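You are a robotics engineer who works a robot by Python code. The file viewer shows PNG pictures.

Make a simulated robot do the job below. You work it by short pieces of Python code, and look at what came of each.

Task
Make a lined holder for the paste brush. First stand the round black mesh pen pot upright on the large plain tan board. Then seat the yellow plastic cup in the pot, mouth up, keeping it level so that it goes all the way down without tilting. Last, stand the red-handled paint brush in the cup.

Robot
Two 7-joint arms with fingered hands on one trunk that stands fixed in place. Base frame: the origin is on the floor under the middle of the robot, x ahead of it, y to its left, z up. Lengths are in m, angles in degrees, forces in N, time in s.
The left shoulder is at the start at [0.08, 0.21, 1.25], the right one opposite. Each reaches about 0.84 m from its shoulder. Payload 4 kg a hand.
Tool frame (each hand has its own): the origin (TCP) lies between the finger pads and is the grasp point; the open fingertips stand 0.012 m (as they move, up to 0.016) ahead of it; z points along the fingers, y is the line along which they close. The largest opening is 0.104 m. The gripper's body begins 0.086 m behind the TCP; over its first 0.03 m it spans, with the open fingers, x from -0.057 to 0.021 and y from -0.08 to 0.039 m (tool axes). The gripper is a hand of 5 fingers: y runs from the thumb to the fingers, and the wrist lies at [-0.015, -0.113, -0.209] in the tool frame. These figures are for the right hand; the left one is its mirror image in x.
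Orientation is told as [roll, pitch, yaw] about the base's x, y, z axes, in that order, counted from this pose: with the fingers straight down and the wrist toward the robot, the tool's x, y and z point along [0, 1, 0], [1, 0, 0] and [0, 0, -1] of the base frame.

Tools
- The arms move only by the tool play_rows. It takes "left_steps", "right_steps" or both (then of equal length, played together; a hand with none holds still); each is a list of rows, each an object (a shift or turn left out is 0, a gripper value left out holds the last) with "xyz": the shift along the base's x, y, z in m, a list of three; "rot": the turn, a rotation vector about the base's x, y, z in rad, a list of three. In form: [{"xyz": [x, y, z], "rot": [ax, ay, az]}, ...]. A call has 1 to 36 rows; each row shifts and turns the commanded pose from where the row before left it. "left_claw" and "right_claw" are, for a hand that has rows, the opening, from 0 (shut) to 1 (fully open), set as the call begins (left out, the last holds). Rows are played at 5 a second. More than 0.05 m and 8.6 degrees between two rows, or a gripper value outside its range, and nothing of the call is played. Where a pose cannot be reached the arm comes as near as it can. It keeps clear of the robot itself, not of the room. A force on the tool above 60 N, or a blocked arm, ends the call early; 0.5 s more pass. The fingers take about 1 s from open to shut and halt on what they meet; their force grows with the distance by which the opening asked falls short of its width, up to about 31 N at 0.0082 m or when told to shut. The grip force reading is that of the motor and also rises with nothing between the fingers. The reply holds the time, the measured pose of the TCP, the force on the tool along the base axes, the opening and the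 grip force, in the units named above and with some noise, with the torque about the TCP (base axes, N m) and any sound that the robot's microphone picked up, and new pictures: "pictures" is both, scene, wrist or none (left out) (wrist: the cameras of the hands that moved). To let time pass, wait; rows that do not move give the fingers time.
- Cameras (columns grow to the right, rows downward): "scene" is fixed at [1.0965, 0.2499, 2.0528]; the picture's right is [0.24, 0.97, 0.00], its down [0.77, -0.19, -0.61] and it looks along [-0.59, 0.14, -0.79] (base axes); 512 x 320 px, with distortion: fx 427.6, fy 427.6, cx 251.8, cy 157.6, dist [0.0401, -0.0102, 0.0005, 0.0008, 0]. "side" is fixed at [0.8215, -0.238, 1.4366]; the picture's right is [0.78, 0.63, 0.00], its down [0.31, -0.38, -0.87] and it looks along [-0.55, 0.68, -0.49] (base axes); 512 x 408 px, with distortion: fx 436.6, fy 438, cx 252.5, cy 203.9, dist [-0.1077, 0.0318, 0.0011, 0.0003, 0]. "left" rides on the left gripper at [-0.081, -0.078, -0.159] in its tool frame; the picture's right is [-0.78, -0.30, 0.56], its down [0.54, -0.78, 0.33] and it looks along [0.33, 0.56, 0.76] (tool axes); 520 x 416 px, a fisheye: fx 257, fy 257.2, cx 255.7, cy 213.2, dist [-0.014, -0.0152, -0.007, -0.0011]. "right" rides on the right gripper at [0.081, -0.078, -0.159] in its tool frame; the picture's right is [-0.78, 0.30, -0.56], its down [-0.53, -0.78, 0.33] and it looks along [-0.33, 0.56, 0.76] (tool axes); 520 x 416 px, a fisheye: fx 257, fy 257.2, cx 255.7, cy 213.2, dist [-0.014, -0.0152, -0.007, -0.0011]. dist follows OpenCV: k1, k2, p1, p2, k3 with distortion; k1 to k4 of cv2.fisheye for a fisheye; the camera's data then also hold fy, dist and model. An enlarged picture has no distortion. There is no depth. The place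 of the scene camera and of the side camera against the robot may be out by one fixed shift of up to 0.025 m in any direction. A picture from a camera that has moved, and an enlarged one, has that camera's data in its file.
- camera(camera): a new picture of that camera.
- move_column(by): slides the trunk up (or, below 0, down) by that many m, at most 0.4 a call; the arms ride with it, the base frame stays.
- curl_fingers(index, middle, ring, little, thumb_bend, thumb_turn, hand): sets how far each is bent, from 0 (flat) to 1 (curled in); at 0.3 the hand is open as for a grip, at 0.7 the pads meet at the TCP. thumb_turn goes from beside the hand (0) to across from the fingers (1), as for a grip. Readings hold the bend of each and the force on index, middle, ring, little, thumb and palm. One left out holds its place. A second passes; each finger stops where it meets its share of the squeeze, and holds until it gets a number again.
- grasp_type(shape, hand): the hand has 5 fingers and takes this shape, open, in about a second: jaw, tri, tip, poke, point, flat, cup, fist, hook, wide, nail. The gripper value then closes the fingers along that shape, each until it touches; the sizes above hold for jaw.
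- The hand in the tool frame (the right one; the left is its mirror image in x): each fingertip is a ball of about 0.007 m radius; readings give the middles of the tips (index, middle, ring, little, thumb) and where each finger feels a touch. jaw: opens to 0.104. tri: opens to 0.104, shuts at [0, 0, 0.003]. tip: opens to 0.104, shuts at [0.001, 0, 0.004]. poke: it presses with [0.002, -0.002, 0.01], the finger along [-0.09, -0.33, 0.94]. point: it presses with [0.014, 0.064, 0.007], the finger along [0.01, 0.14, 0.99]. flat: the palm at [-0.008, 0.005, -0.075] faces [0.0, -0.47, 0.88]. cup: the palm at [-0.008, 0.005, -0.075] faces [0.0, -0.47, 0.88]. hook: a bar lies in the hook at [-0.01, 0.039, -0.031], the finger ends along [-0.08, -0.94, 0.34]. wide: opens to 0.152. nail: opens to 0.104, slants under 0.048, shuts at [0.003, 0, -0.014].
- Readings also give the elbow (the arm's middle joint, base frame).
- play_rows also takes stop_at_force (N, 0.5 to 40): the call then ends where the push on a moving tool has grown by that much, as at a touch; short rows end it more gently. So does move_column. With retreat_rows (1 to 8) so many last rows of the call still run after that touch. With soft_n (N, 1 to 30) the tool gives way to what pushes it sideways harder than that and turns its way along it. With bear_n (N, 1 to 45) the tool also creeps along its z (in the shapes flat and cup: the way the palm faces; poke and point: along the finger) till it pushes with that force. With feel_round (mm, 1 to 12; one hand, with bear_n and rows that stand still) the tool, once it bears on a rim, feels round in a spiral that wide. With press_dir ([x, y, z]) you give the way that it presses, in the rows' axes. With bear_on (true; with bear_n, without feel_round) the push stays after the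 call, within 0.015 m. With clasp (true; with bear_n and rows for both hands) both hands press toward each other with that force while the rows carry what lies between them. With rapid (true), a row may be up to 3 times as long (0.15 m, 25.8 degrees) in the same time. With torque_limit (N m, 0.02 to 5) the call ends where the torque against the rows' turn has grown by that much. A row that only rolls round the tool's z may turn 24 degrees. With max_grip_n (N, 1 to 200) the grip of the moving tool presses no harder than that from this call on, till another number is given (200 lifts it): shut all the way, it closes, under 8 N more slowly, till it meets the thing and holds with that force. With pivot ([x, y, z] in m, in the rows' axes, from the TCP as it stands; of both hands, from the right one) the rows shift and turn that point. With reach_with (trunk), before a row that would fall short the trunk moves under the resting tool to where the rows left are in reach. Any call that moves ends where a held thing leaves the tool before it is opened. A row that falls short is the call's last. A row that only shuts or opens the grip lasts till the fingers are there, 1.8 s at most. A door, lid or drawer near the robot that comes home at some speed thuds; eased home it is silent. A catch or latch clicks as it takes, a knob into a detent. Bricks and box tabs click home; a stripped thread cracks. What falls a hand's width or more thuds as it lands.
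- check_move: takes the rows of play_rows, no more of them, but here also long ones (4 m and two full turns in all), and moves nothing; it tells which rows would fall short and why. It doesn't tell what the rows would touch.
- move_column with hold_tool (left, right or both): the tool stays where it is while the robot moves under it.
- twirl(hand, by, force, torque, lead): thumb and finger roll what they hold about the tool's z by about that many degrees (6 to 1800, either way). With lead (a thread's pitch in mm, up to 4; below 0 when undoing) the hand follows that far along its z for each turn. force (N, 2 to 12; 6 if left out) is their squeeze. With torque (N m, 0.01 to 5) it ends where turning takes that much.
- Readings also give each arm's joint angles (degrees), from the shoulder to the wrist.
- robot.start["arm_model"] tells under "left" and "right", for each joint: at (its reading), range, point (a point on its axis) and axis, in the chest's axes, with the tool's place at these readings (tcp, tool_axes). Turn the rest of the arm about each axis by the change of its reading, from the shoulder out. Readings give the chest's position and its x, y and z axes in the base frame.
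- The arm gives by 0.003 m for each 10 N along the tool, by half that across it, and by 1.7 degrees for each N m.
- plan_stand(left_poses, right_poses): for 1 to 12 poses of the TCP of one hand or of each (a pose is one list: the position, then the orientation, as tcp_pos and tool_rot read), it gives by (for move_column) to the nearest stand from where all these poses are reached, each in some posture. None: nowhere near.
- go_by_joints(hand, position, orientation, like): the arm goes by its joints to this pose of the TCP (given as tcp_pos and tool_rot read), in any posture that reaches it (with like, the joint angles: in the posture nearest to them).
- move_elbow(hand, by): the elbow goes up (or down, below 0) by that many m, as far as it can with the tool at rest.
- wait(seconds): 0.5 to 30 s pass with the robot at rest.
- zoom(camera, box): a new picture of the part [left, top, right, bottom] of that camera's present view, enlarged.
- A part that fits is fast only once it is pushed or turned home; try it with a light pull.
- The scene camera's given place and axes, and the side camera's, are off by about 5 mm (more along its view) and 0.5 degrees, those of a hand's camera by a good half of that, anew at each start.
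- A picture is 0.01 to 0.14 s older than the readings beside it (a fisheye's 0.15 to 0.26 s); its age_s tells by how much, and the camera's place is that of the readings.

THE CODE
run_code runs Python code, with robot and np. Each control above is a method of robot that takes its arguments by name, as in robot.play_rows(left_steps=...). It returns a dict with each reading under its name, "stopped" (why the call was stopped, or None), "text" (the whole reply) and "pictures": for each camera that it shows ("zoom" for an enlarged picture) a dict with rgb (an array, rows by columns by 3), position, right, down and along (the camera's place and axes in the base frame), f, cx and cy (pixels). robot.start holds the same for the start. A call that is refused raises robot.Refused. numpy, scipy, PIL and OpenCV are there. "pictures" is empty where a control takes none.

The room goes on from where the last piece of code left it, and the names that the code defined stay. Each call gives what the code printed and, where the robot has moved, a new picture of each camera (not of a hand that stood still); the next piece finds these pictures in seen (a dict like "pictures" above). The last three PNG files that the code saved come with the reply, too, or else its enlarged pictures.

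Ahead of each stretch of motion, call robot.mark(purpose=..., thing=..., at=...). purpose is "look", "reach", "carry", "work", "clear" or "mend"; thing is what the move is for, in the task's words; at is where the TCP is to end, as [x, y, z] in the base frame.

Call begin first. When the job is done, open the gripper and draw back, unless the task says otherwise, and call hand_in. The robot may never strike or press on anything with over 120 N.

Request:
begin()

```text
The code runs in /workdir/runs/start0.
time_s: 0.0
left_tcp_pos: [0.4127, 0.4269, 1.2812]
left_tool_rot: [-0.1, 0.1, 0.0]
left_force: [0.4, -0.1, -0.5]
left_moment: [0.01, 0.02, 0.0]
left_finger_gap: 0.1036
left_grip_force: 0.0
left_shape: jaw
left_bend: [0.3, 0.3, 0.3, 0.3, 0.3, 0.97]
left_finger forces: [0.0, 0.0, 0.1, 0.0, 0.0, 0.1]
left_fingertips: [[-0.0061, 0.0575, 0.0031], [0.0114, 0.0595, 0.0037], [0.0283, 0.0596, 0.0], [0.0427, 0.0566, -0.0189], [0.0003, -0.0592, 0.0015]]
left_joint angles: [71.7, 89.1, -28.3, 89.8, 76.9, -115.4, 8.3]
left_elbow: [0.1637, 0.4959, 1.2267]
right_tcp_pos: [0.4907, 0.0538, 1.1919]
right_tool_rot: [-0.1, 0.1, -0.1]
right_force: [0.1, 0.8, -0.3]
right_moment: [-0.02, 0.02, -0.01]
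right_finger_gap: 0.1034
right_grip_force: 0.1
right_shape: jaw
right_bend: [0.3, 0.3, 0.3, 0.3, 0.3, 0.97]
right_finger forces: [0.0, 0.0, 0.0, 0.0, 0.0, 0.0]
right_fingertips: [[0.006, 0.0573, 0.0023], [-0.0105, 0.0588, 0.0044], [-0.0281, 0.0589, -0.0008], [-0.0427, 0.0569, -0.0184], [-0.0005, -0.0595, 0.0017]]
right_joint angles: [-68.0, 79.0, 40.2, 85.5, -66.7, -100.1, -1.9]
right_elbow: [0.1751, 0.0667, 1.1798]
trunk travel left (down, up): [-0.625, 0.215]
chest position: [0.0027, 0.0024, 1.2501]
chest axes: [[1.0, -0.0002, -0.0021], [0.0002, 1.0, -0.0021], [0.0021, 0.0021, 1.0]]
at 0 s; pictures: scene, right, left, side
```

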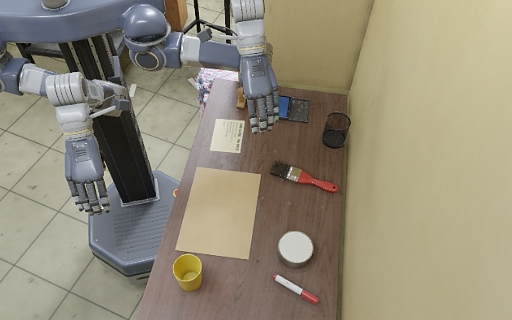

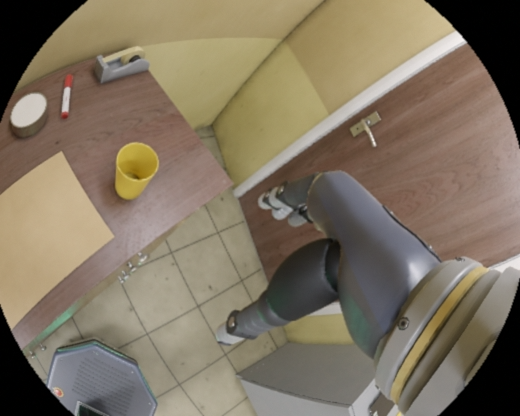

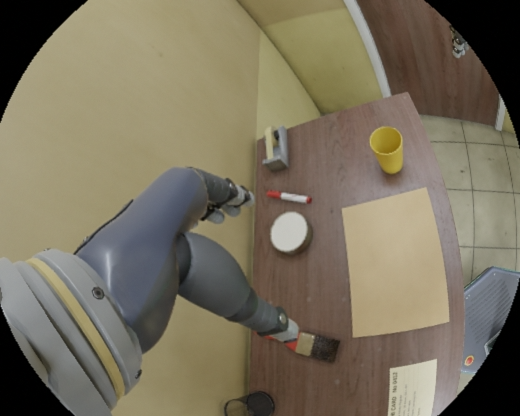

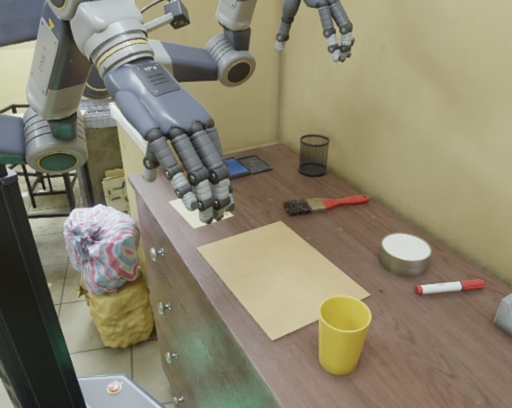

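```python
import numpy as np, cv2
from PIL import Image
print(robot.start.keys())
for k,v in robot.start['pictures'].items():
    print(k,{a:(b if a!='rgb' else b.shape) for a,b in v.items()})
print(robot.start['arm_model'])
S=robot.start['pictures']
def save(p,name,scale=1):
    im=Image.fromarray(p['rgb'] if isinstance(p,dict) else p)
    if scale!=1: im=im.resize((im.width*scale,im.height*scale),Image.LANCZOS)
    im.save(name)
save(S['scene'],'scene.png',3); save(S['side'],'side.png',2); save(S['left'],'left.png',2)
```

```text
dict_keys(['stopped', 'text', 'time_s', 'left_tcp_pos', 'left_tool_rot', 'left_force', 'left_moment', 'left_finger_gap', 'left_grip_force', 'left_shape', 'left_bend', 'left_finger forces', 'left_fingertips', 'left_joint angles', 'left_elbow', 'right_tcp_pos', 'right_tool_rot', 'right_force', 'right_moment', 'right_finger_gap', 'right_grip_force', 'right_shape', 'right_bend', 'right_finger forces', 'right_fingertips', 'right_joint angles', 'right_elbow', 'trunk travel left (down, up)', 'chest position', 'chest axes', 'pictures', 'arm_model'])
scene {'position': array([1.0965, 0.2499, 2.0528]), 'right': array([0.2376, 0.9714, 0.    ]), 'down': array([ 0.7708, -0.1886, -0.6086]), 'along': array([-0.5912,  0.1446, -0.7935]), 'f': 427.6, 'cx': 251.8, 'cy': 157.6, 'fy': 427.6, 'dist': array([ 0.0401, -0.0102,  0.0005,  0.0008,  0.    ]), 'model': 'radial', 'age_s': 0.064, 'rgb': (320, 512, 3)}
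right {'position': array([0.4127, 0.1353, 1.3518]), 'right': array([ 0.2972, -0.7753,  0.5572]), 'down': array([-0.777 , -0.5355, -0.3307]), 'along': array([ 0.5549, -0.3348, -0.7616]), 'f': 257.0, 'cx': 255.7, 'cy': 213.2, 'fy': 257.2, 'dist': array([-0.014 , -0.0152, -0.007 , -0.0011]), 'model': 'fisheye', 'age_s': 0.246, 'rgb': (416, 520, 3)}
left {'position': array([0.333 , 0.3462, 1.4416]), 'right': array([-0.2959, -0.7764, -0.5566]), 'down': array([-0.7776,  0.5342, -0.3318]), 'along': array([ 0.5549,  0.3345, -0.7617]), 'f': 257.0, 'cx': 255.7, 'cy': 213.2, 'fy': 257.2, 'dist': array([-0.014 , -0.0152, -0.007 , -0.0011]), 'model': 'fisheye', 'age_s': 0.233, 'rgb': (416, 520, 3)}
side {'position': array([ 0.8215, -0.238 ,  1.4366]), 'right': array([0.7792, 0.6268, 0.    ]), 'down': array([ 0.3062, -0.3807, -0.8725]), 'along': array([-0.5469,  0.6798, -0.4885]), 'f': 436.6, 'cx': 252.5, 'cy': 203.9, 'fy': 438.0, 'dist': array([-0.1077,  0.0318,  0.0011,  0.0003,  0.    ]), 'model': 'radial', 'age_s': 0.107, 'rgb': (408, 512, 3)}
{'left': {'at': [71.72, 89.06, -28.27, 89.78, 76.92, -115.37, 8.28], 'range': [[-107.0, 107.0], [-66.0, 124.0], [-147.0, 147.0], [2.0, 147.0], [-164.0, 164.0], [-115.0, 115.0], [-172.0, 172.0]], 'point': [[0.0772, 0.2072, 0.0707], [0.0774, 0.2073, 0.0007], [0.1056, 0.2928, -0.0005], [0.1624, 0.4949, -0.021], [0.1997, 0.4631, 0.0639], [0.2922, 0.436, 0.2437], [0.3345, 0.4362, 0.1879]], 'axis': [[-0.0021, -0.0021, 1.0], [0.9495, -0.3137, 0.0013], [-0.3136, -0.9494, 0.0137], [0.8349, -0.2826, -0.4723], [-0.4535, 0.133, -0.8813], [-0.1149, -0.9893, -0.0902], [-0.6043, -0.0025, 0.7967]], 'slides': [False, False, False, False, False, False, False], 'tcp': [0.4063, 0.4216, 0.0348], 'tool_axes': [[0.0002, 1.0, 0.0032], [1.0, -0.0002, 0.0031], [0.0031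, 0.0032, -1.0]]}, 'right': {'at': [-68.04, 79.02, 40.17, 85.46, -66.72, -100.13, -1.95], 'range': [[-107.0, 107.0], [-66.0, 124.0], [-147.0, 147.0], [2.0, 147.0], [-164.0, 164.0], [-115.0, 115.0], [-172.0, 172.0]], 'point': [[0.0772, -0.2128, 0.0698], [0.0774, -0.2127, -0.0002], [0.1104, -0.1307, -0.0171], [0.1746, 0.0628, -0.0715], [0.2334, 0.041, 0.0039], [0.3717, 0.0338, 0.1536], [0.414, 0.034, 0.0978]], 'axis': [[0.0021, 0.0021, -1.0], [0.9275, -0.3739, 0.0012], [0.3675, 0.9109, -0.1878], [0.6641, -0.3983, -0.6327], [0.6781, -0.0353, 0.7341], [-0.0266, -0.9994, -0.0235], [0.6037, 0.0026, -0.7972]], 'slides': [False, False, False, False, False, False, False], 'tcp': [0.4857, 0.0495, -0.0553], 'tool_axes': [[-0.0005, 1.0, 0.003], [1.0, 0.0005, 0.0024], [0.0024, 0.003, -1.0]]}}
at 0 s; pictures: scene.png, side.png, left.png
```

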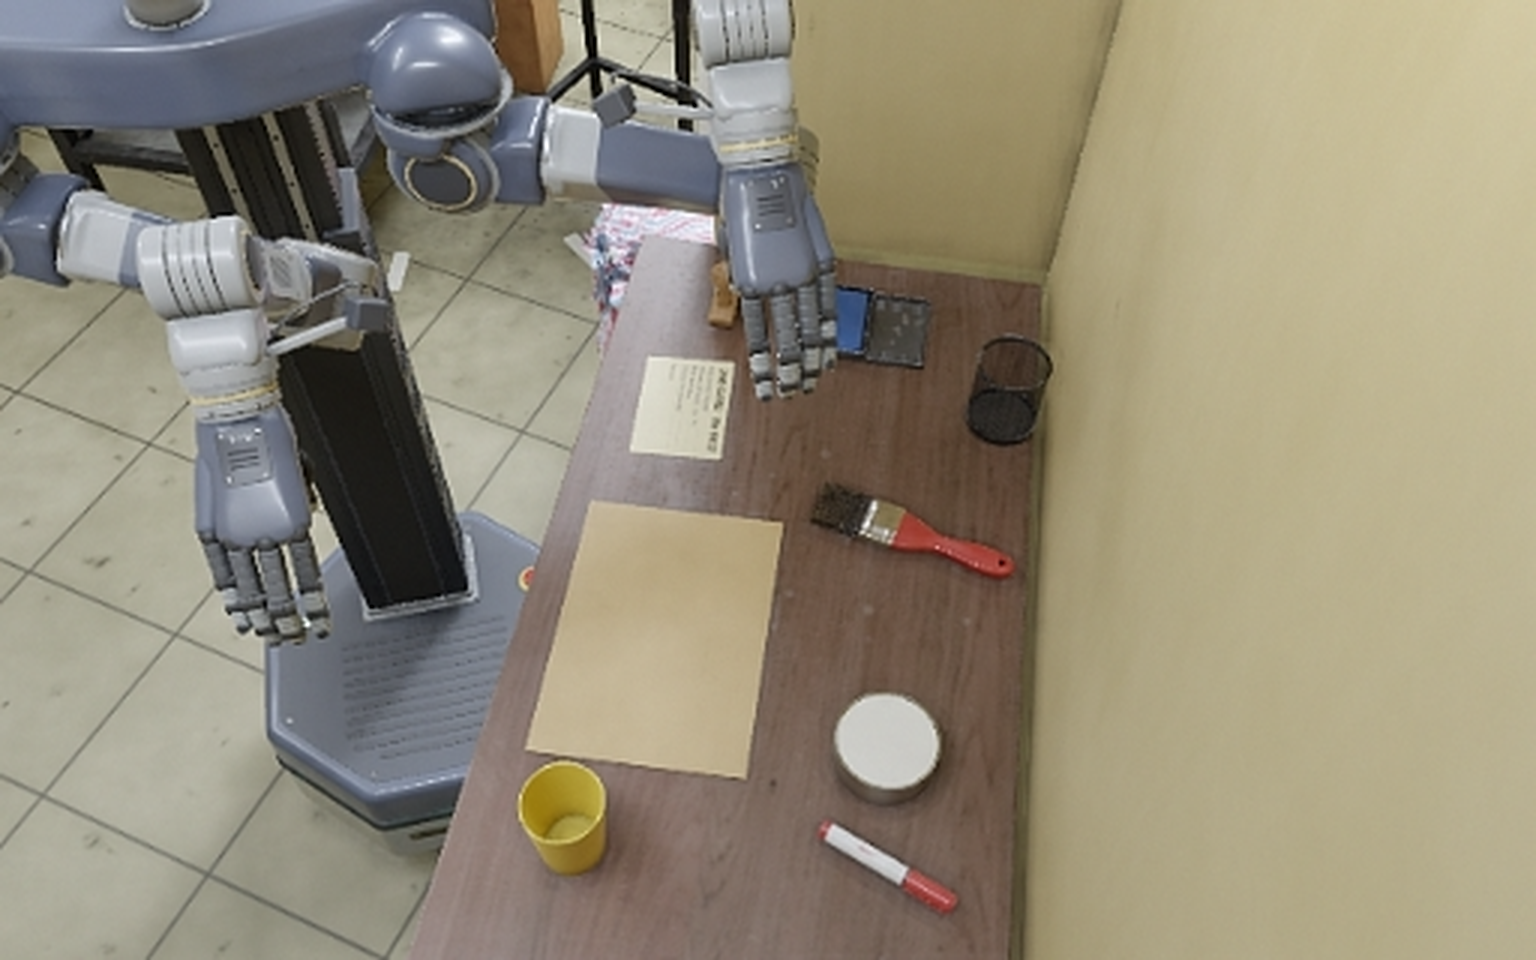

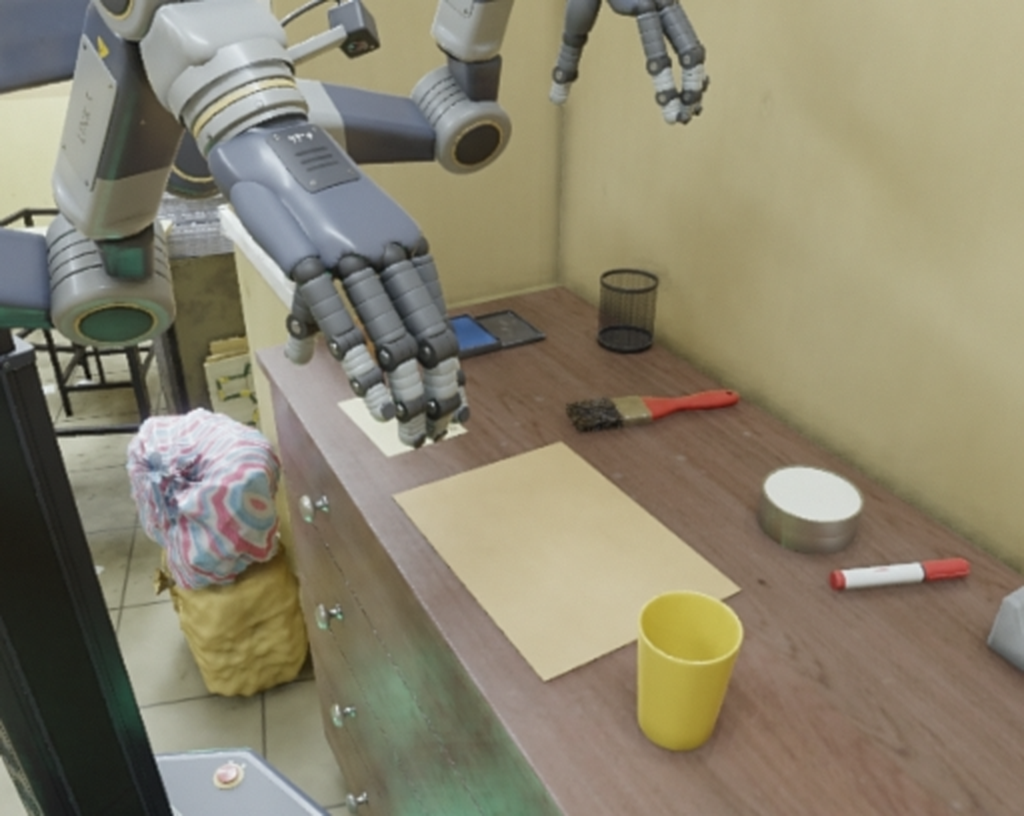

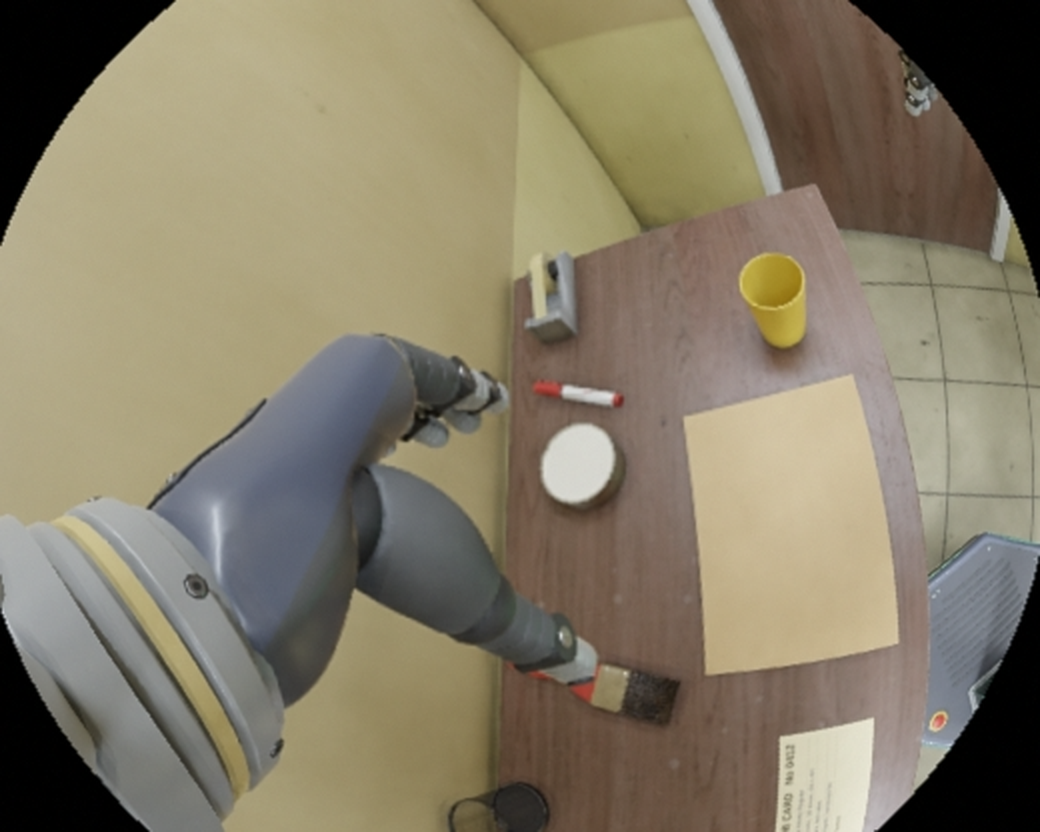

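```python
Z={}
def zoom(name,cam,box):
    r=robot.zoom(camera=cam,box=box)
    p=r['pictures']['zoom']; Z[name]=p
    print(name,{a:(b if a!='rgb' else b.shape) for a,b in p.items()})
    save(p,name+'.png')
    return p
zoom('pot_side','side',[275,120,355,184])
zoom('pot_scene','scene',[296,100,376,160])
zoom('cup_side','side',[290,285,400,385])
```

```text
pot_side {'position': array([ 0.8215, -0.238 ,  1.4366]), 'right': array([0.7792, 0.6268, 0.    ]), 'down': array([ 0.3062, -0.3807, -0.8725]), 'along': array([-0.5469,  0.6798, -0.4885]), 'f': 2758.5, 'cx': -142.1, 'cy': 534.5, 'age_s': 0.107, 'rgb': (410, 512, 3)}
pot_scene {'position': array([1.0965, 0.2499, 2.0528]), 'right': array([0.2376, 0.9714, 0.    ]), 'down': array([ 0.7708, -0.1886, -0.6086]), 'along': array([-0.5912,  0.1446, -0.7935]), 'f': 2281.8, 'cx': -191.9, 'cy': 306.9, 'age_s': 0.064, 'rgb': (320, 512, 3)}
cup_side {'position': array([ 0.8215, -0.238 ,  1.4366]), 'right': array([0.7792, 0.6268, 0.    ]), 'down': array([ 0.3062, -0.3807, -0.8725]), 'along': array([-0.5469,  0.6798, -0.4885]), 'f': 1710.5, 'cx': -115.1, 'cy': -317.9, 'age_s': 0.107, 'rgb': (410, 512, 3)}
at 0 s; pictures: pot_side.png, pot_scene.png, cup_side.png
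```

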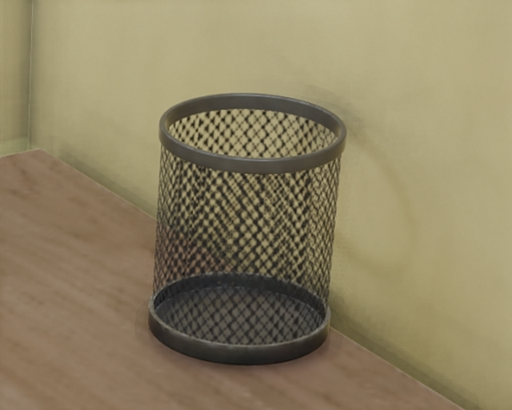

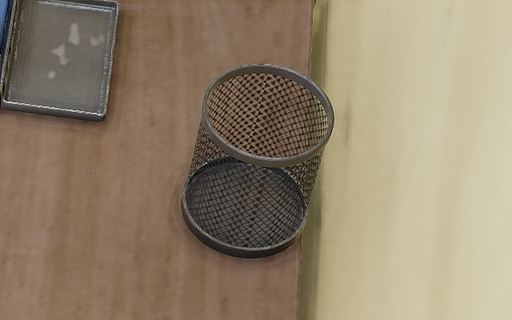

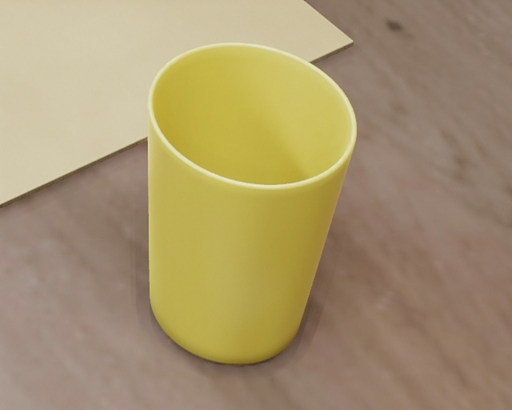

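```python
zoom('brush_side','side',[275,170,380,240])
zoom('brush_scene','scene',[262,150,346,205])
zoom('cup_scene','scene',[150,245,230,297])
```

```text
brush_side {'position': array([ 0.8215, -0.238 ,  1.4366]), 'right': array([0.7792, 0.6268, 0.    ]), 'down': array([ 0.3062, -0.3807, -0.8725]), 'along': array([-0.5469,  0.6798, -0.4885]), 'f': 2103.2, 'cx': -108.3, 'cy': 199.7, 'age_s': 0.107, 'rgb': (410, 512, 3)}
brush_scene {'position': array([1.0965, 0.2499, 2.0528]), 'right': array([0.2376, 0.9714, 0.    ]), 'down': array([ 0.7708, -0.1886, -0.6086]), 'along': array([-0.5912,  0.1446, -0.7935]), 'f': 2490.1, 'cx': -47.4, 'cy': 44.2, 'age_s': 0.064, 'rgb': (320, 512, 3)}
cup_scene {'position': array([1.0965, 0.2499, 2.0528]), 'right': array([0.2376, 0.9714, 0.    ]), 'down': array([ 0.7708, -0.1886, -0.6086]), 'along': array([-0.5912,  0.1446, -0.7935]), 'f': 2645.9, 'cx': 637.3, 'cy': -539.0, 'age_s': 0.064, 'rgb': (320, 512, 3)}
at 0 s; pictures: brush_side.png, brush_scene.png, cup_scene.png
```

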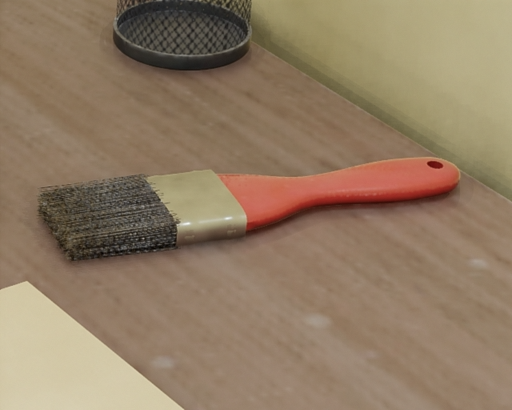

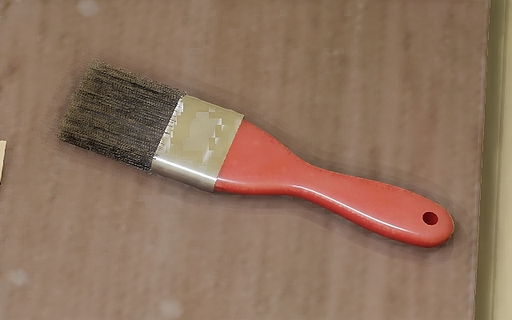

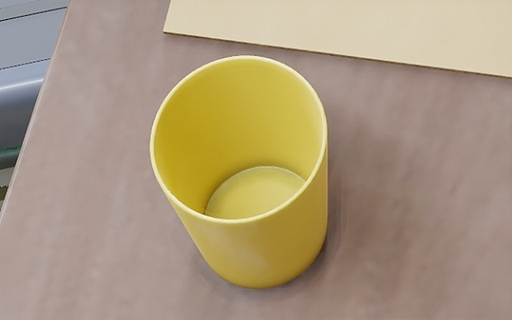

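```python
zoom('cup_left','left',[345,115,430,185])
zoom('cup_right','right',[95,135,180,205])
zoom('pot_left','left',[205,350,290,416])
```

```text
cup_left {'position': array([0.333 , 0.3462, 1.4416]), 'right': array([-0.2959, -0.7764, -0.5566]), 'down': array([-0.7776,  0.5342, -0.3318]), 'along': array([ 0.5549,  0.3345, -0.7617]), 'f': 1004.7, 'cx': -366.6, 'cy': 567.0, 'age_s': 0.233, 'rgb': (520, 520, 3)}
cup_right {'position': array([0.4127, 0.1353, 1.3518]), 'right': array([ 0.2972, -0.7753,  0.5572]), 'down': array([-0.777 , -0.5355, -0.3307]), 'along': array([ 0.5549, -0.3348, -0.7616]), 'f': 1133.8, 'cx': 864.7, 'cy': 488.8, 'age_s': 0.246, 'rgb': (520, 520, 3)}
pot_left {'position': array([0.333 , 0.3462, 1.4416]), 'right': array([-0.2959, -0.7764, -0.5566]), 'down': array([-0.7776,  0.5342, -0.3318]), 'along': array([ 0.5549,  0.3345, -0.7617]), 'f': 1115.7, 'cx': 309.0, 'cy': -661.1, 'age_s': 0.233, 'rgb': (520, 520, 3)}
at 0 s; pictures: cup_left.png, cup_right.png, pot_left.png
```

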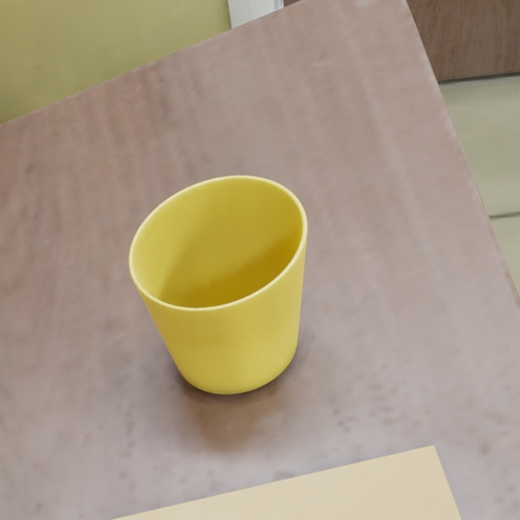

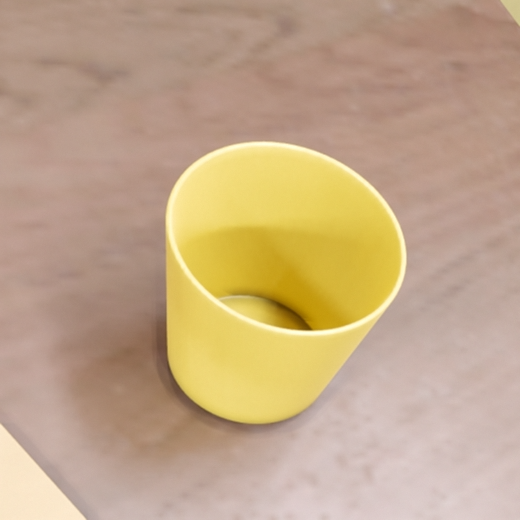

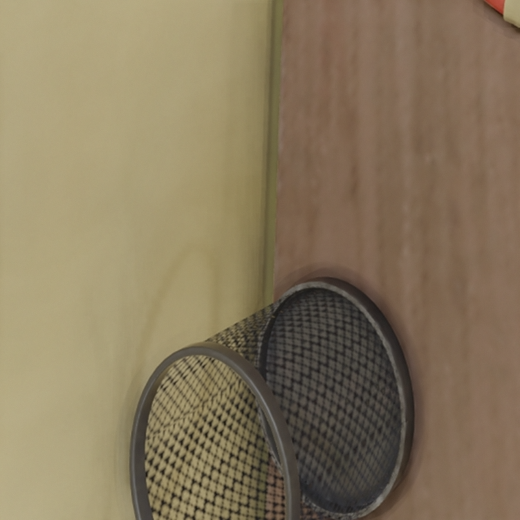

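```python
zoom('board_side','side',[185,205,385,350])
zoom('board_scene','scene',[150,160,310,265])
zoom('card_scene','scene',[195,110,265,160])
```

```text
board_side {'position': array([ 0.8215, -0.238 ,  1.4366]), 'right': array([0.7792, 0.6268, 0.    ]), 'down': array([ 0.3062, -0.3807, -0.8725]), 'along': array([-0.5469,  0.6798, -0.4885]), 'f': 1097.3, 'cx': 172.0, 'cy': 16.7, 'age_s': 0.107, 'rgb': (410, 512, 3)}
board_scene {'position': array([1.0965, 0.2499, 2.0528]), 'right': array([0.2376, 0.9714, 0.    ]), 'down': array([ 0.7708, -0.1886, -0.6086]), 'along': array([-0.5912,  0.1446, -0.7935]), 'f': 1306.6, 'cx': 322.5, 'cy': -7.3, 'age_s': 0.064, 'rgb': (320, 512, 3)}
card_scene {'position': array([1.0965, 0.2499, 2.0528]), 'right': array([0.2376, 0.9714, 0.    ]), 'down': array([ 0.7708, -0.1886, -0.6086]), 'along': array([-0.5912,  0.1446, -0.7935]), 'f': 2735.8, 'cx': 395.4, 'cy': 304.4, 'age_s': 0.064, 'rgb': (320, 512, 3)}
at 0 s; pictures: board_side.png, board_scene.png, card_scene.png
```

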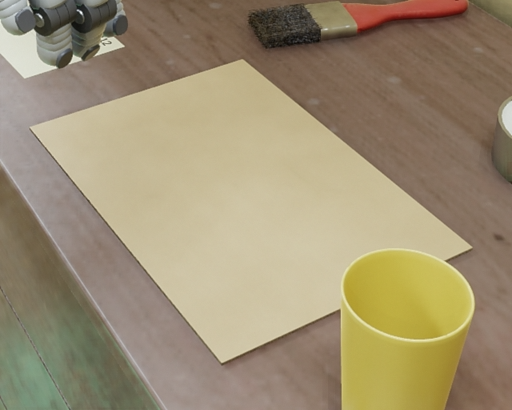

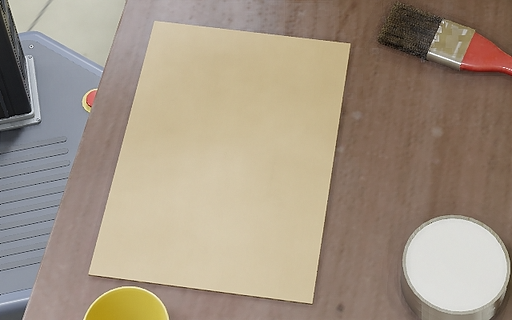

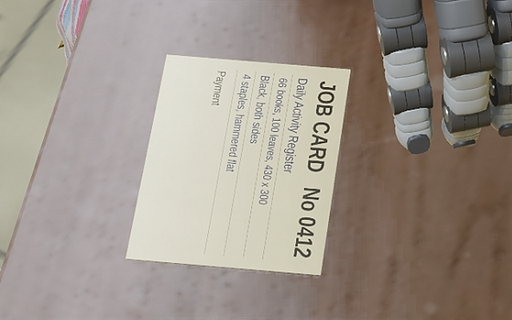

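```python
from scipy.optimize import least_squares
from scipy.spatial.transform import Rotation as Rot
def Rm(p): 
    M=np.array([p['right'],p['down'],p['along']],float)
    U,_,V=np.linalg.svd(M); return U@V
def proj(p,X,off=0):
    X=np.atleast_2d(np.array(X,float))
    c=(X-(np.array(p['position'])+off))@Rm(p).T
    fx=p['f']; fy=p.get('fy',fx); d=p.get('dist',None)
    if d is None:
        x=c[:,0]/c[:,2]; y=c[:,1]/c[:,2]
    elif p['model']=='fisheye':
        r=np.hypot(c[:,0],c[:,1]); th=np.arctan2(r,c[:,2])
        td=th*(1+d[0]*th**2+d[1]*th**4+d[2]*th**6+d[3]*th**8)
        x=c[:,0]/r*td; y=c[:,1]/r*td
    else:
        a=c[:,0]/c[:,2]; b=c[:,1]/c[:,2]; r2=a*a+b*b
        k=1+d[0]*r2+d[1]*r2**2+d[4]*r2**3
        x=a*k+2*d[2]*a*b+d[3]*(r2+2*a*a); y=b*k+d[2]*(r2+2*b*b)+2*d[3]*a*b
    return np.c_[fx*x+p['cx'],fy*y+p['cy']]
def ray(p,uv):
    fx=p['f']; fy=p.get('fy',fx); d=p.get('dist',None)
    x=(uv[0]-p['cx'])/fx; y=(uv[1]-p['cy'])/fy
    if d is None: v=np.array([x,y,1.])
    elif p['model']=='fisheye':
        td=np.hypot(x,y); th=td
        for i in range(30): th=td/(1+d[0]*th**2+d[1]*th**4+d[2]*th**6+d[3]*th**8)
        v=np.array([x/td*np.sin(th),y/td*np.sin(th),np.cos(th)])
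    else:
        K=np.array([[fx,0,p['cx']],[0,fy,p['cy']],[0,0,1]])
        u=cv2.undistortPoints(np.array([[uv]],float),K,np.array(d))[0,0]; v=np.array([u[0],u[1],1.])
    v=Rm(p).T@v; return np.array(p['position'],float),v/np.linalg.norm(v)
def tri(obs):
    A=np.zeros((3,3)); b=np.zeros(3); rs=[]
    for p,uv in obs:
        o,v=ray(p,uv); M=np.eye(3)-np.outer(v,v); A+=M; b+=M@o; rs.append((o,M))
    X=np.linalg.solve(A,b)
    return X,[round(float(np.linalg.norm(M@(X-o))),4) for o,M in rs]
def onz(p,uv,z):
    o,v=ray(p,uv); return o+v*(z-o[2])/v[2]
np.set_printoptions(precision=4,suppress=True,linewidth=150)
bs=[(30,127),(243,59),(472,248),(222,362)]
bc=[(155,21),(350,43),(313,303),(88,274)]
bl=[(899/2,643/2),(706/2,674/2),(684/2,417/2),(853/2,375/2)]
for i in range(4):
    print(tri([(Z['board_side'],bs[i]),(Z['board_scene'],bc[i])]), tri([(Z['board_side'],bs[i]),(Z['board_scene'],bc[i]),(S['left'],bl[i])]))
print(tri([(S['left'],bl[3]),(S['right'],(113,237))]),tri([(S['left'],bl[2]),(S['right'],(62,152))]))
save(S['right'],'right.png',2)
zoom('b_left','left',[335,175,465,345]);zoom('b_right','right',[0,135,130,265])
```

```text
(array([0.2498, 0.2743, 0.9121]), [0.0073, 0.0073]) (array([0.2514, 0.2787, 0.9105]), [0.0049, 0.0111, 0.0089])
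(array([0.3291, 0.4701, 0.9152]), [0.0064, 0.0064]) (array([0.3284, 0.4725, 0.9143]), [0.0061, 0.007, 0.0029])
(array([0.6064, 0.3619, 0.916 ]), [0.0061, 0.0061]) (array([0.6002, 0.371 , 0.9038]), [0.0081, 0.0092, 0.006])
(array([0.5309, 0.1642, 0.9183]), [0.0076, 0.0076]) (array([0.5235, 0.1741, 0.902 ]), [0.0067, 0.0142, 0.01])
(array([0.5335, 0.1755, 0.8722]), [0.0006, 0.0006]) (array([0.6167, 0.3783, 0.8626]), [0.0004, 0.0004])
b_left {'position': array([0.333 , 0.3462, 1.4416]), 'right': array([-0.2959, -0.7764, -0.5566]), 'down': array([-0.7776,  0.5342, -0.3318]), 'along': array([ 0.5549,  0.3345, -0.7617]), 'f': 504.4, 'cx': -153.3, 'cy': 101.8, 'age_s': 0.233, 'rgb': (520, 520, 3)}
b_right {'position': array([0.4127, 0.1353, 1.3518]), 'right': array([ 0.2972, -0.7753,  0.5572]), 'down': array([-0.777 , -0.5355, -0.3307]), 'along': array([ 0.5549, -0.3348, -0.7616]), 'f': 387.5, 'cx': 727.4, 'cy': 301.5, 'age_s': 0.246, 'rgb': (520, 520, 3)}
at 0 s; pictures: right.png, b_left.png, b_right.png
```

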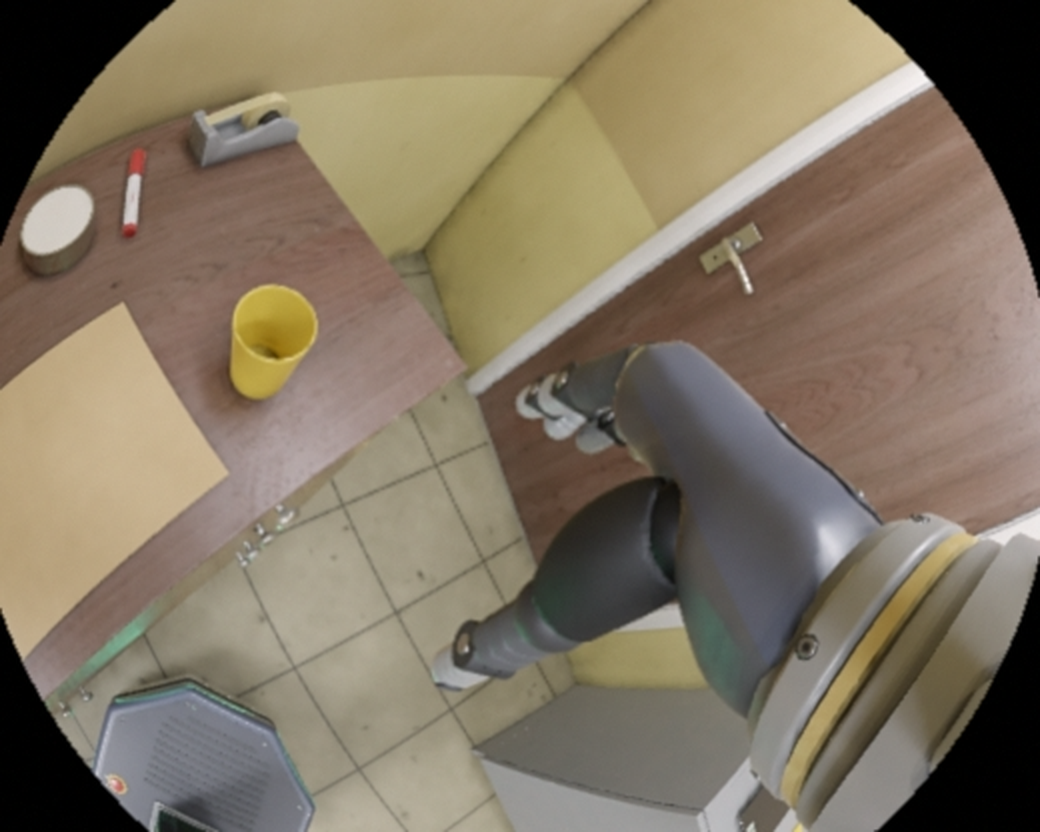

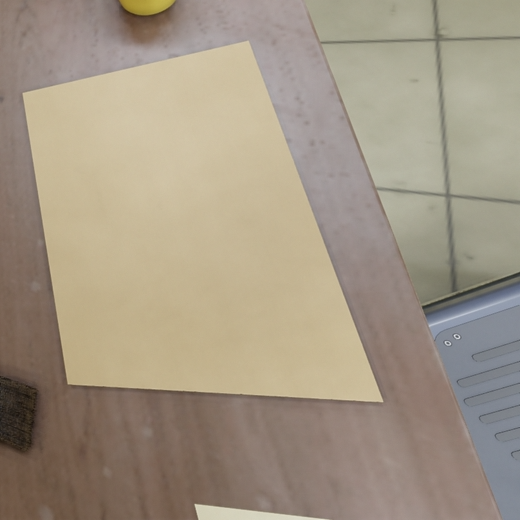

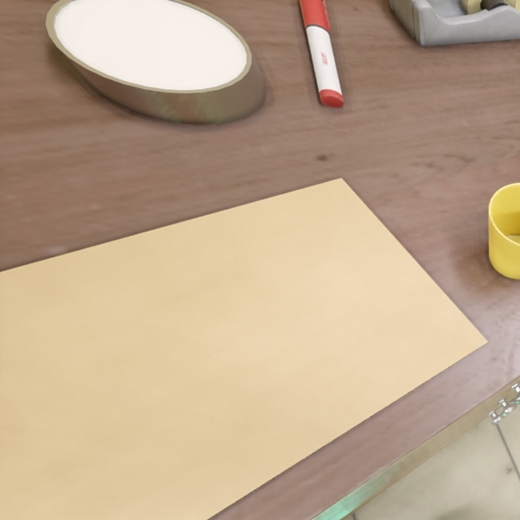

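```python
from PIL import ImageDraw
R0=np.array([[0,1,0],[1,0,0],[0,0,-1.]]).T
def toolR(rpy): return Rot.from_euler('xyz',rpy,degrees=True).as_matrix()@R0
def tips(r,h): return np.array(r[h+'_tcp_pos'])+np.array(r[h+'_fingertips'])@toolR(r[h+'_tool_rot']).T
def over(p,pts,name,scale=2,off=0,lines=()):
    im=Image.fromarray(p['rgb']); im=im.resize((im.width*scale,im.height*scale),Image.LANCZOS); d=ImageDraw.Draw(im)
    if len(pts):
      for u,v in proj(p,pts,off):
        u=(u+.5)*scale-.5; v=(v+.5)*scale-.5
        d.ellipse([u-3,v-3,u+3,v+3],outline=(0,255,0))
    for L in lines:
        q=(proj(p,L,off)+.5)*scale-.5
        d.line([tuple(a) for a in q],fill=(0,255,255),width=1)
    im.save(name)
st=robot.start
TL=tips(st,'left'); TR=tips(st,'right'); print(TL,TR)
zoom('fr_side','side',[130,130,250,230]); zoom('fl_side','side',[265,0,365,75]); zoom('fr_scene','scene',[50,165,130,220]); zoom('fl_scene','scene',[225,90,305,140])
over(Z['fr_side'],TR,'a.png'); over(Z['fl_side'],TL,'b.png'); 
over(Z['fr_scene'],TR,'c1.png');over(Z['fl_scene'],TL,'c2.png')
Image.fromarray(np.vstack([np.array(Image.open('c1.png')),np.array(Image.open('c2.png'))])).save('c.png')
over(Z['fr_side'],TR,'a.png'); over(Z['fl_side'],TL,'b.png'); 
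```

```text
[[0.4702 0.4208 1.278 ]
 [0.4722 0.4383 1.2774]
 [0.4723 0.4552 1.281 ]
 [0.4693 0.4696 1.2999]
 [0.3535 0.4272 1.2798]] [[0.548  0.0597 1.1895]
 [0.5495 0.0432 1.1874]
 [0.5496 0.0256 1.1926]
 [0.5476 0.011  1.2103]
 [0.4312 0.0534 1.1903]]
fr_side {'position': array([ 0.8215, -0.238 ,  1.4366]), 'right': array([0.7792, 0.6268, 0.    ]), 'down': array([ 0.3062, -0.3807, -0.8725]), 'along': array([-0.5469,  0.6798, -0.4885]), 'f': 1773.8, 'cx': 512.9, 'cy': 303.0, 'age_s': 0.107, 'rgb': (410, 512, 3)}
fl_side {'position': array([ 0.8215, -0.238 ,  1.4366]), 'right': array([0.7792, 0.6268, 0.    ]), 'down': array([ 0.3062, -0.3807, -0.8725]), 'along': array([-0.5469,  0.6798, -0.4885]), 'f': 2161.4, 'cx': -62.4, 'cy': 1045.3, 'age_s': 0.107, 'rgb': (410, 512, 3)}
fr_scene {'position': array([1.0965, 0.2499, 2.0528]), 'right': array([0.2376, 0.9714, 0.    ]), 'down': array([ 0.7708, -0.1886, -0.6086]), 'along': array([-0.5912,  0.1446, -0.7935]), 'f': 2493.8, 'cx': 1194.2, 'cy': -42.6, 'age_s': 0.064, 'rgb': (320, 512, 3)}
fl_scene {'position': array([1.0965, 0.2499, 2.0528]), 'right': array([0.2376, 0.9714, 0.    ]), 'down': array([ 0.7708, -0.1886, -0.6086]), 'along': array([-0.5912,  0.1446, -0.7935]), 'f': 2735.8, 'cx': 171.5, 'cy': 432.3, 'age_s': 0.064, 'rgb': (320, 512, 3)}
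at 0 s; pictures: c.png, a.png, b.png
```

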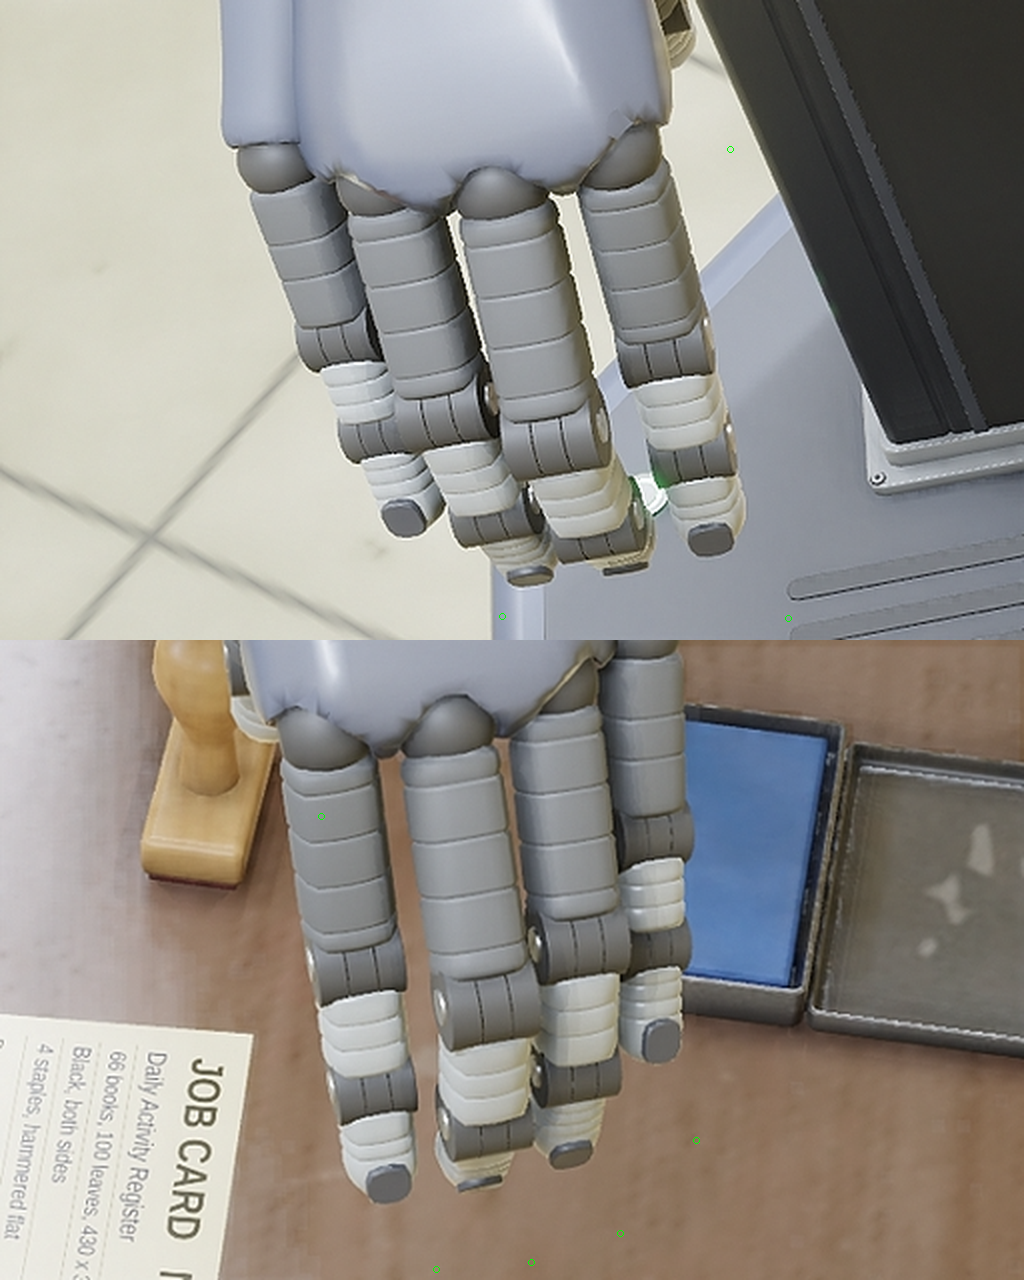

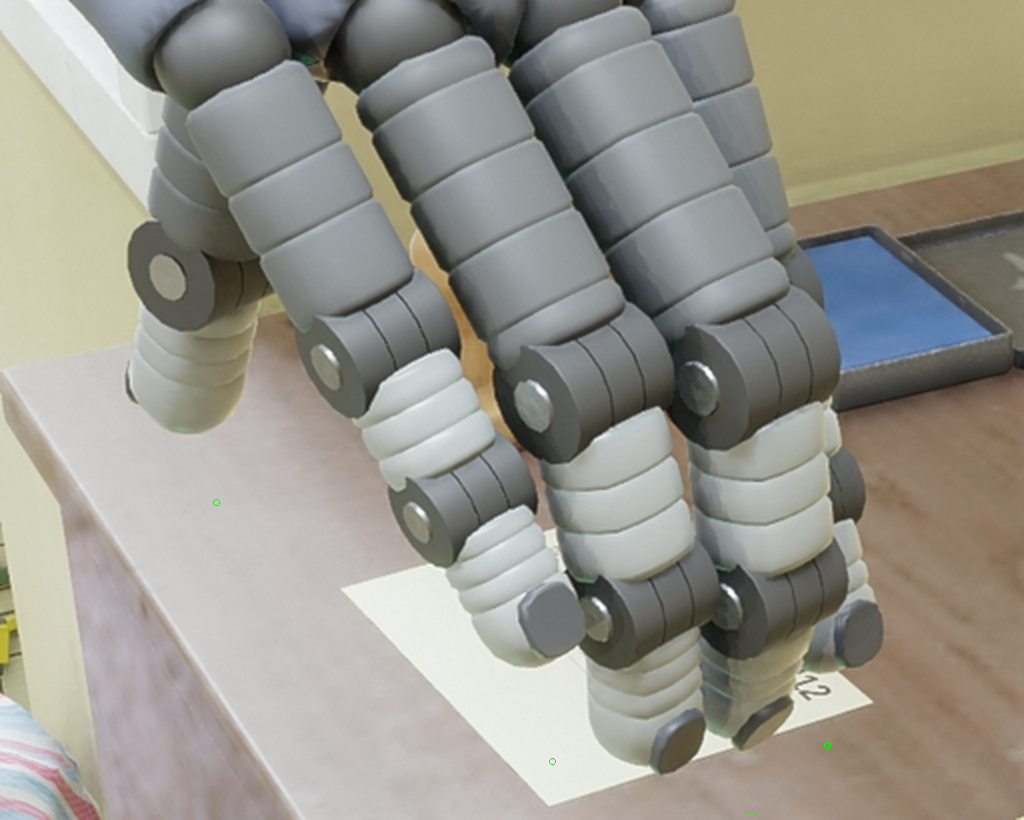

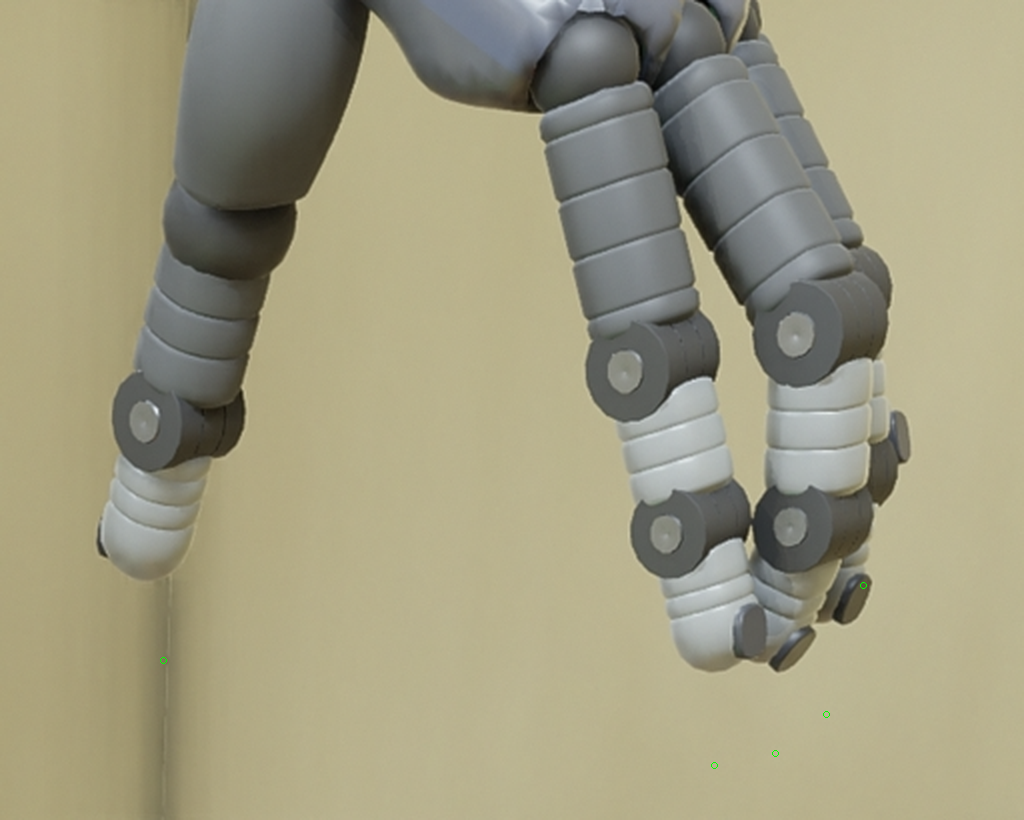

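```python
from scipy.ndimage import map_coordinates, gaussian_filter
def ridge(p,pts,w=4,n=40,chan=None,sign=1):
    e=cv2.fitEllipse(np.array(pts,np.float32))
    img=p['rgb'].astype(float); g=img.sum(2) if chan is None else img[...,chan]
    g=gaussian_filter(g,0.8)*sign
    for it in range(2):
        (cx,cy),(A,B),ang=e; a=np.radians(ang); out=[]
        for t in np.linspace(0,2*np.pi,n,endpoint=False):
            Rr=np.array([[np.cos(a),-np.sin(a)],[np.sin(a),np.cos(a)]])
            q=np.array([cx,cy])+Rr@np.array([A/2*np.cos(t),B/2*np.sin(t)])
            nn=Rr@np.array([np.cos(t)/A,np.sin(t)/B]); nn/=np.linalg.norm(nn)
            s=np.linspace(-w,w,33); P=q+s[:,None]*nn
            v=map_coordinates(g,[P[:,1],P[:,0]],order=1); out.append(P[np.argmax(v)])
        e=cv2.fitEllipse(np.array(out,np.float32)); w=3
    return np.array(out)
rim={}
rim['cup_side']=ridge(Z['cup_side'],[(150,100),(235,44),(355,135),(275,187),(200,170),(320,72),(170,63),(335,170)],chan=2)
rim['cup_scene']=ridge(Z['cup_scene'],[(152,148),(246,57),(326,130),(228,221),(185,80),(295,195),(175,198),(300,77)],chan=2)
rim['cup_left']=ridge(Z['cup_left'],[(131,260),(242,177),(305,222),(195,308),(165,205),(275,280),(150,297),(285,190)],chan=2)
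rim['cup_right']=ridge(Z['cup_right'],[(168,215),(262,143),(404,258),(316,332),(210,295),(360,185),(380,310),(195,165)],chan=2)
ims=[]
for k,v in rim.items():
    im=Image.fromarray(Z[k]['rgb']); d=ImageDraw.Draw(im)
    for u,w in v: d.ellipse([u-1,w-1,u+1,w+1],fill=(255,0,0))
    c=Image.new('RGB',(520,520)); c.paste(im); ims.append(np.array(c))
Image.fromarray(np.vstack([np.hstack(ims[:2]),np.hstack(ims[2:])])).save('a.png')
save(Z['pot_side'],'b.png',2); save(Z['pot_scene'],'c.png',3)
```

```text
at 0 s; pictures: a.png, b.png, c.png
```

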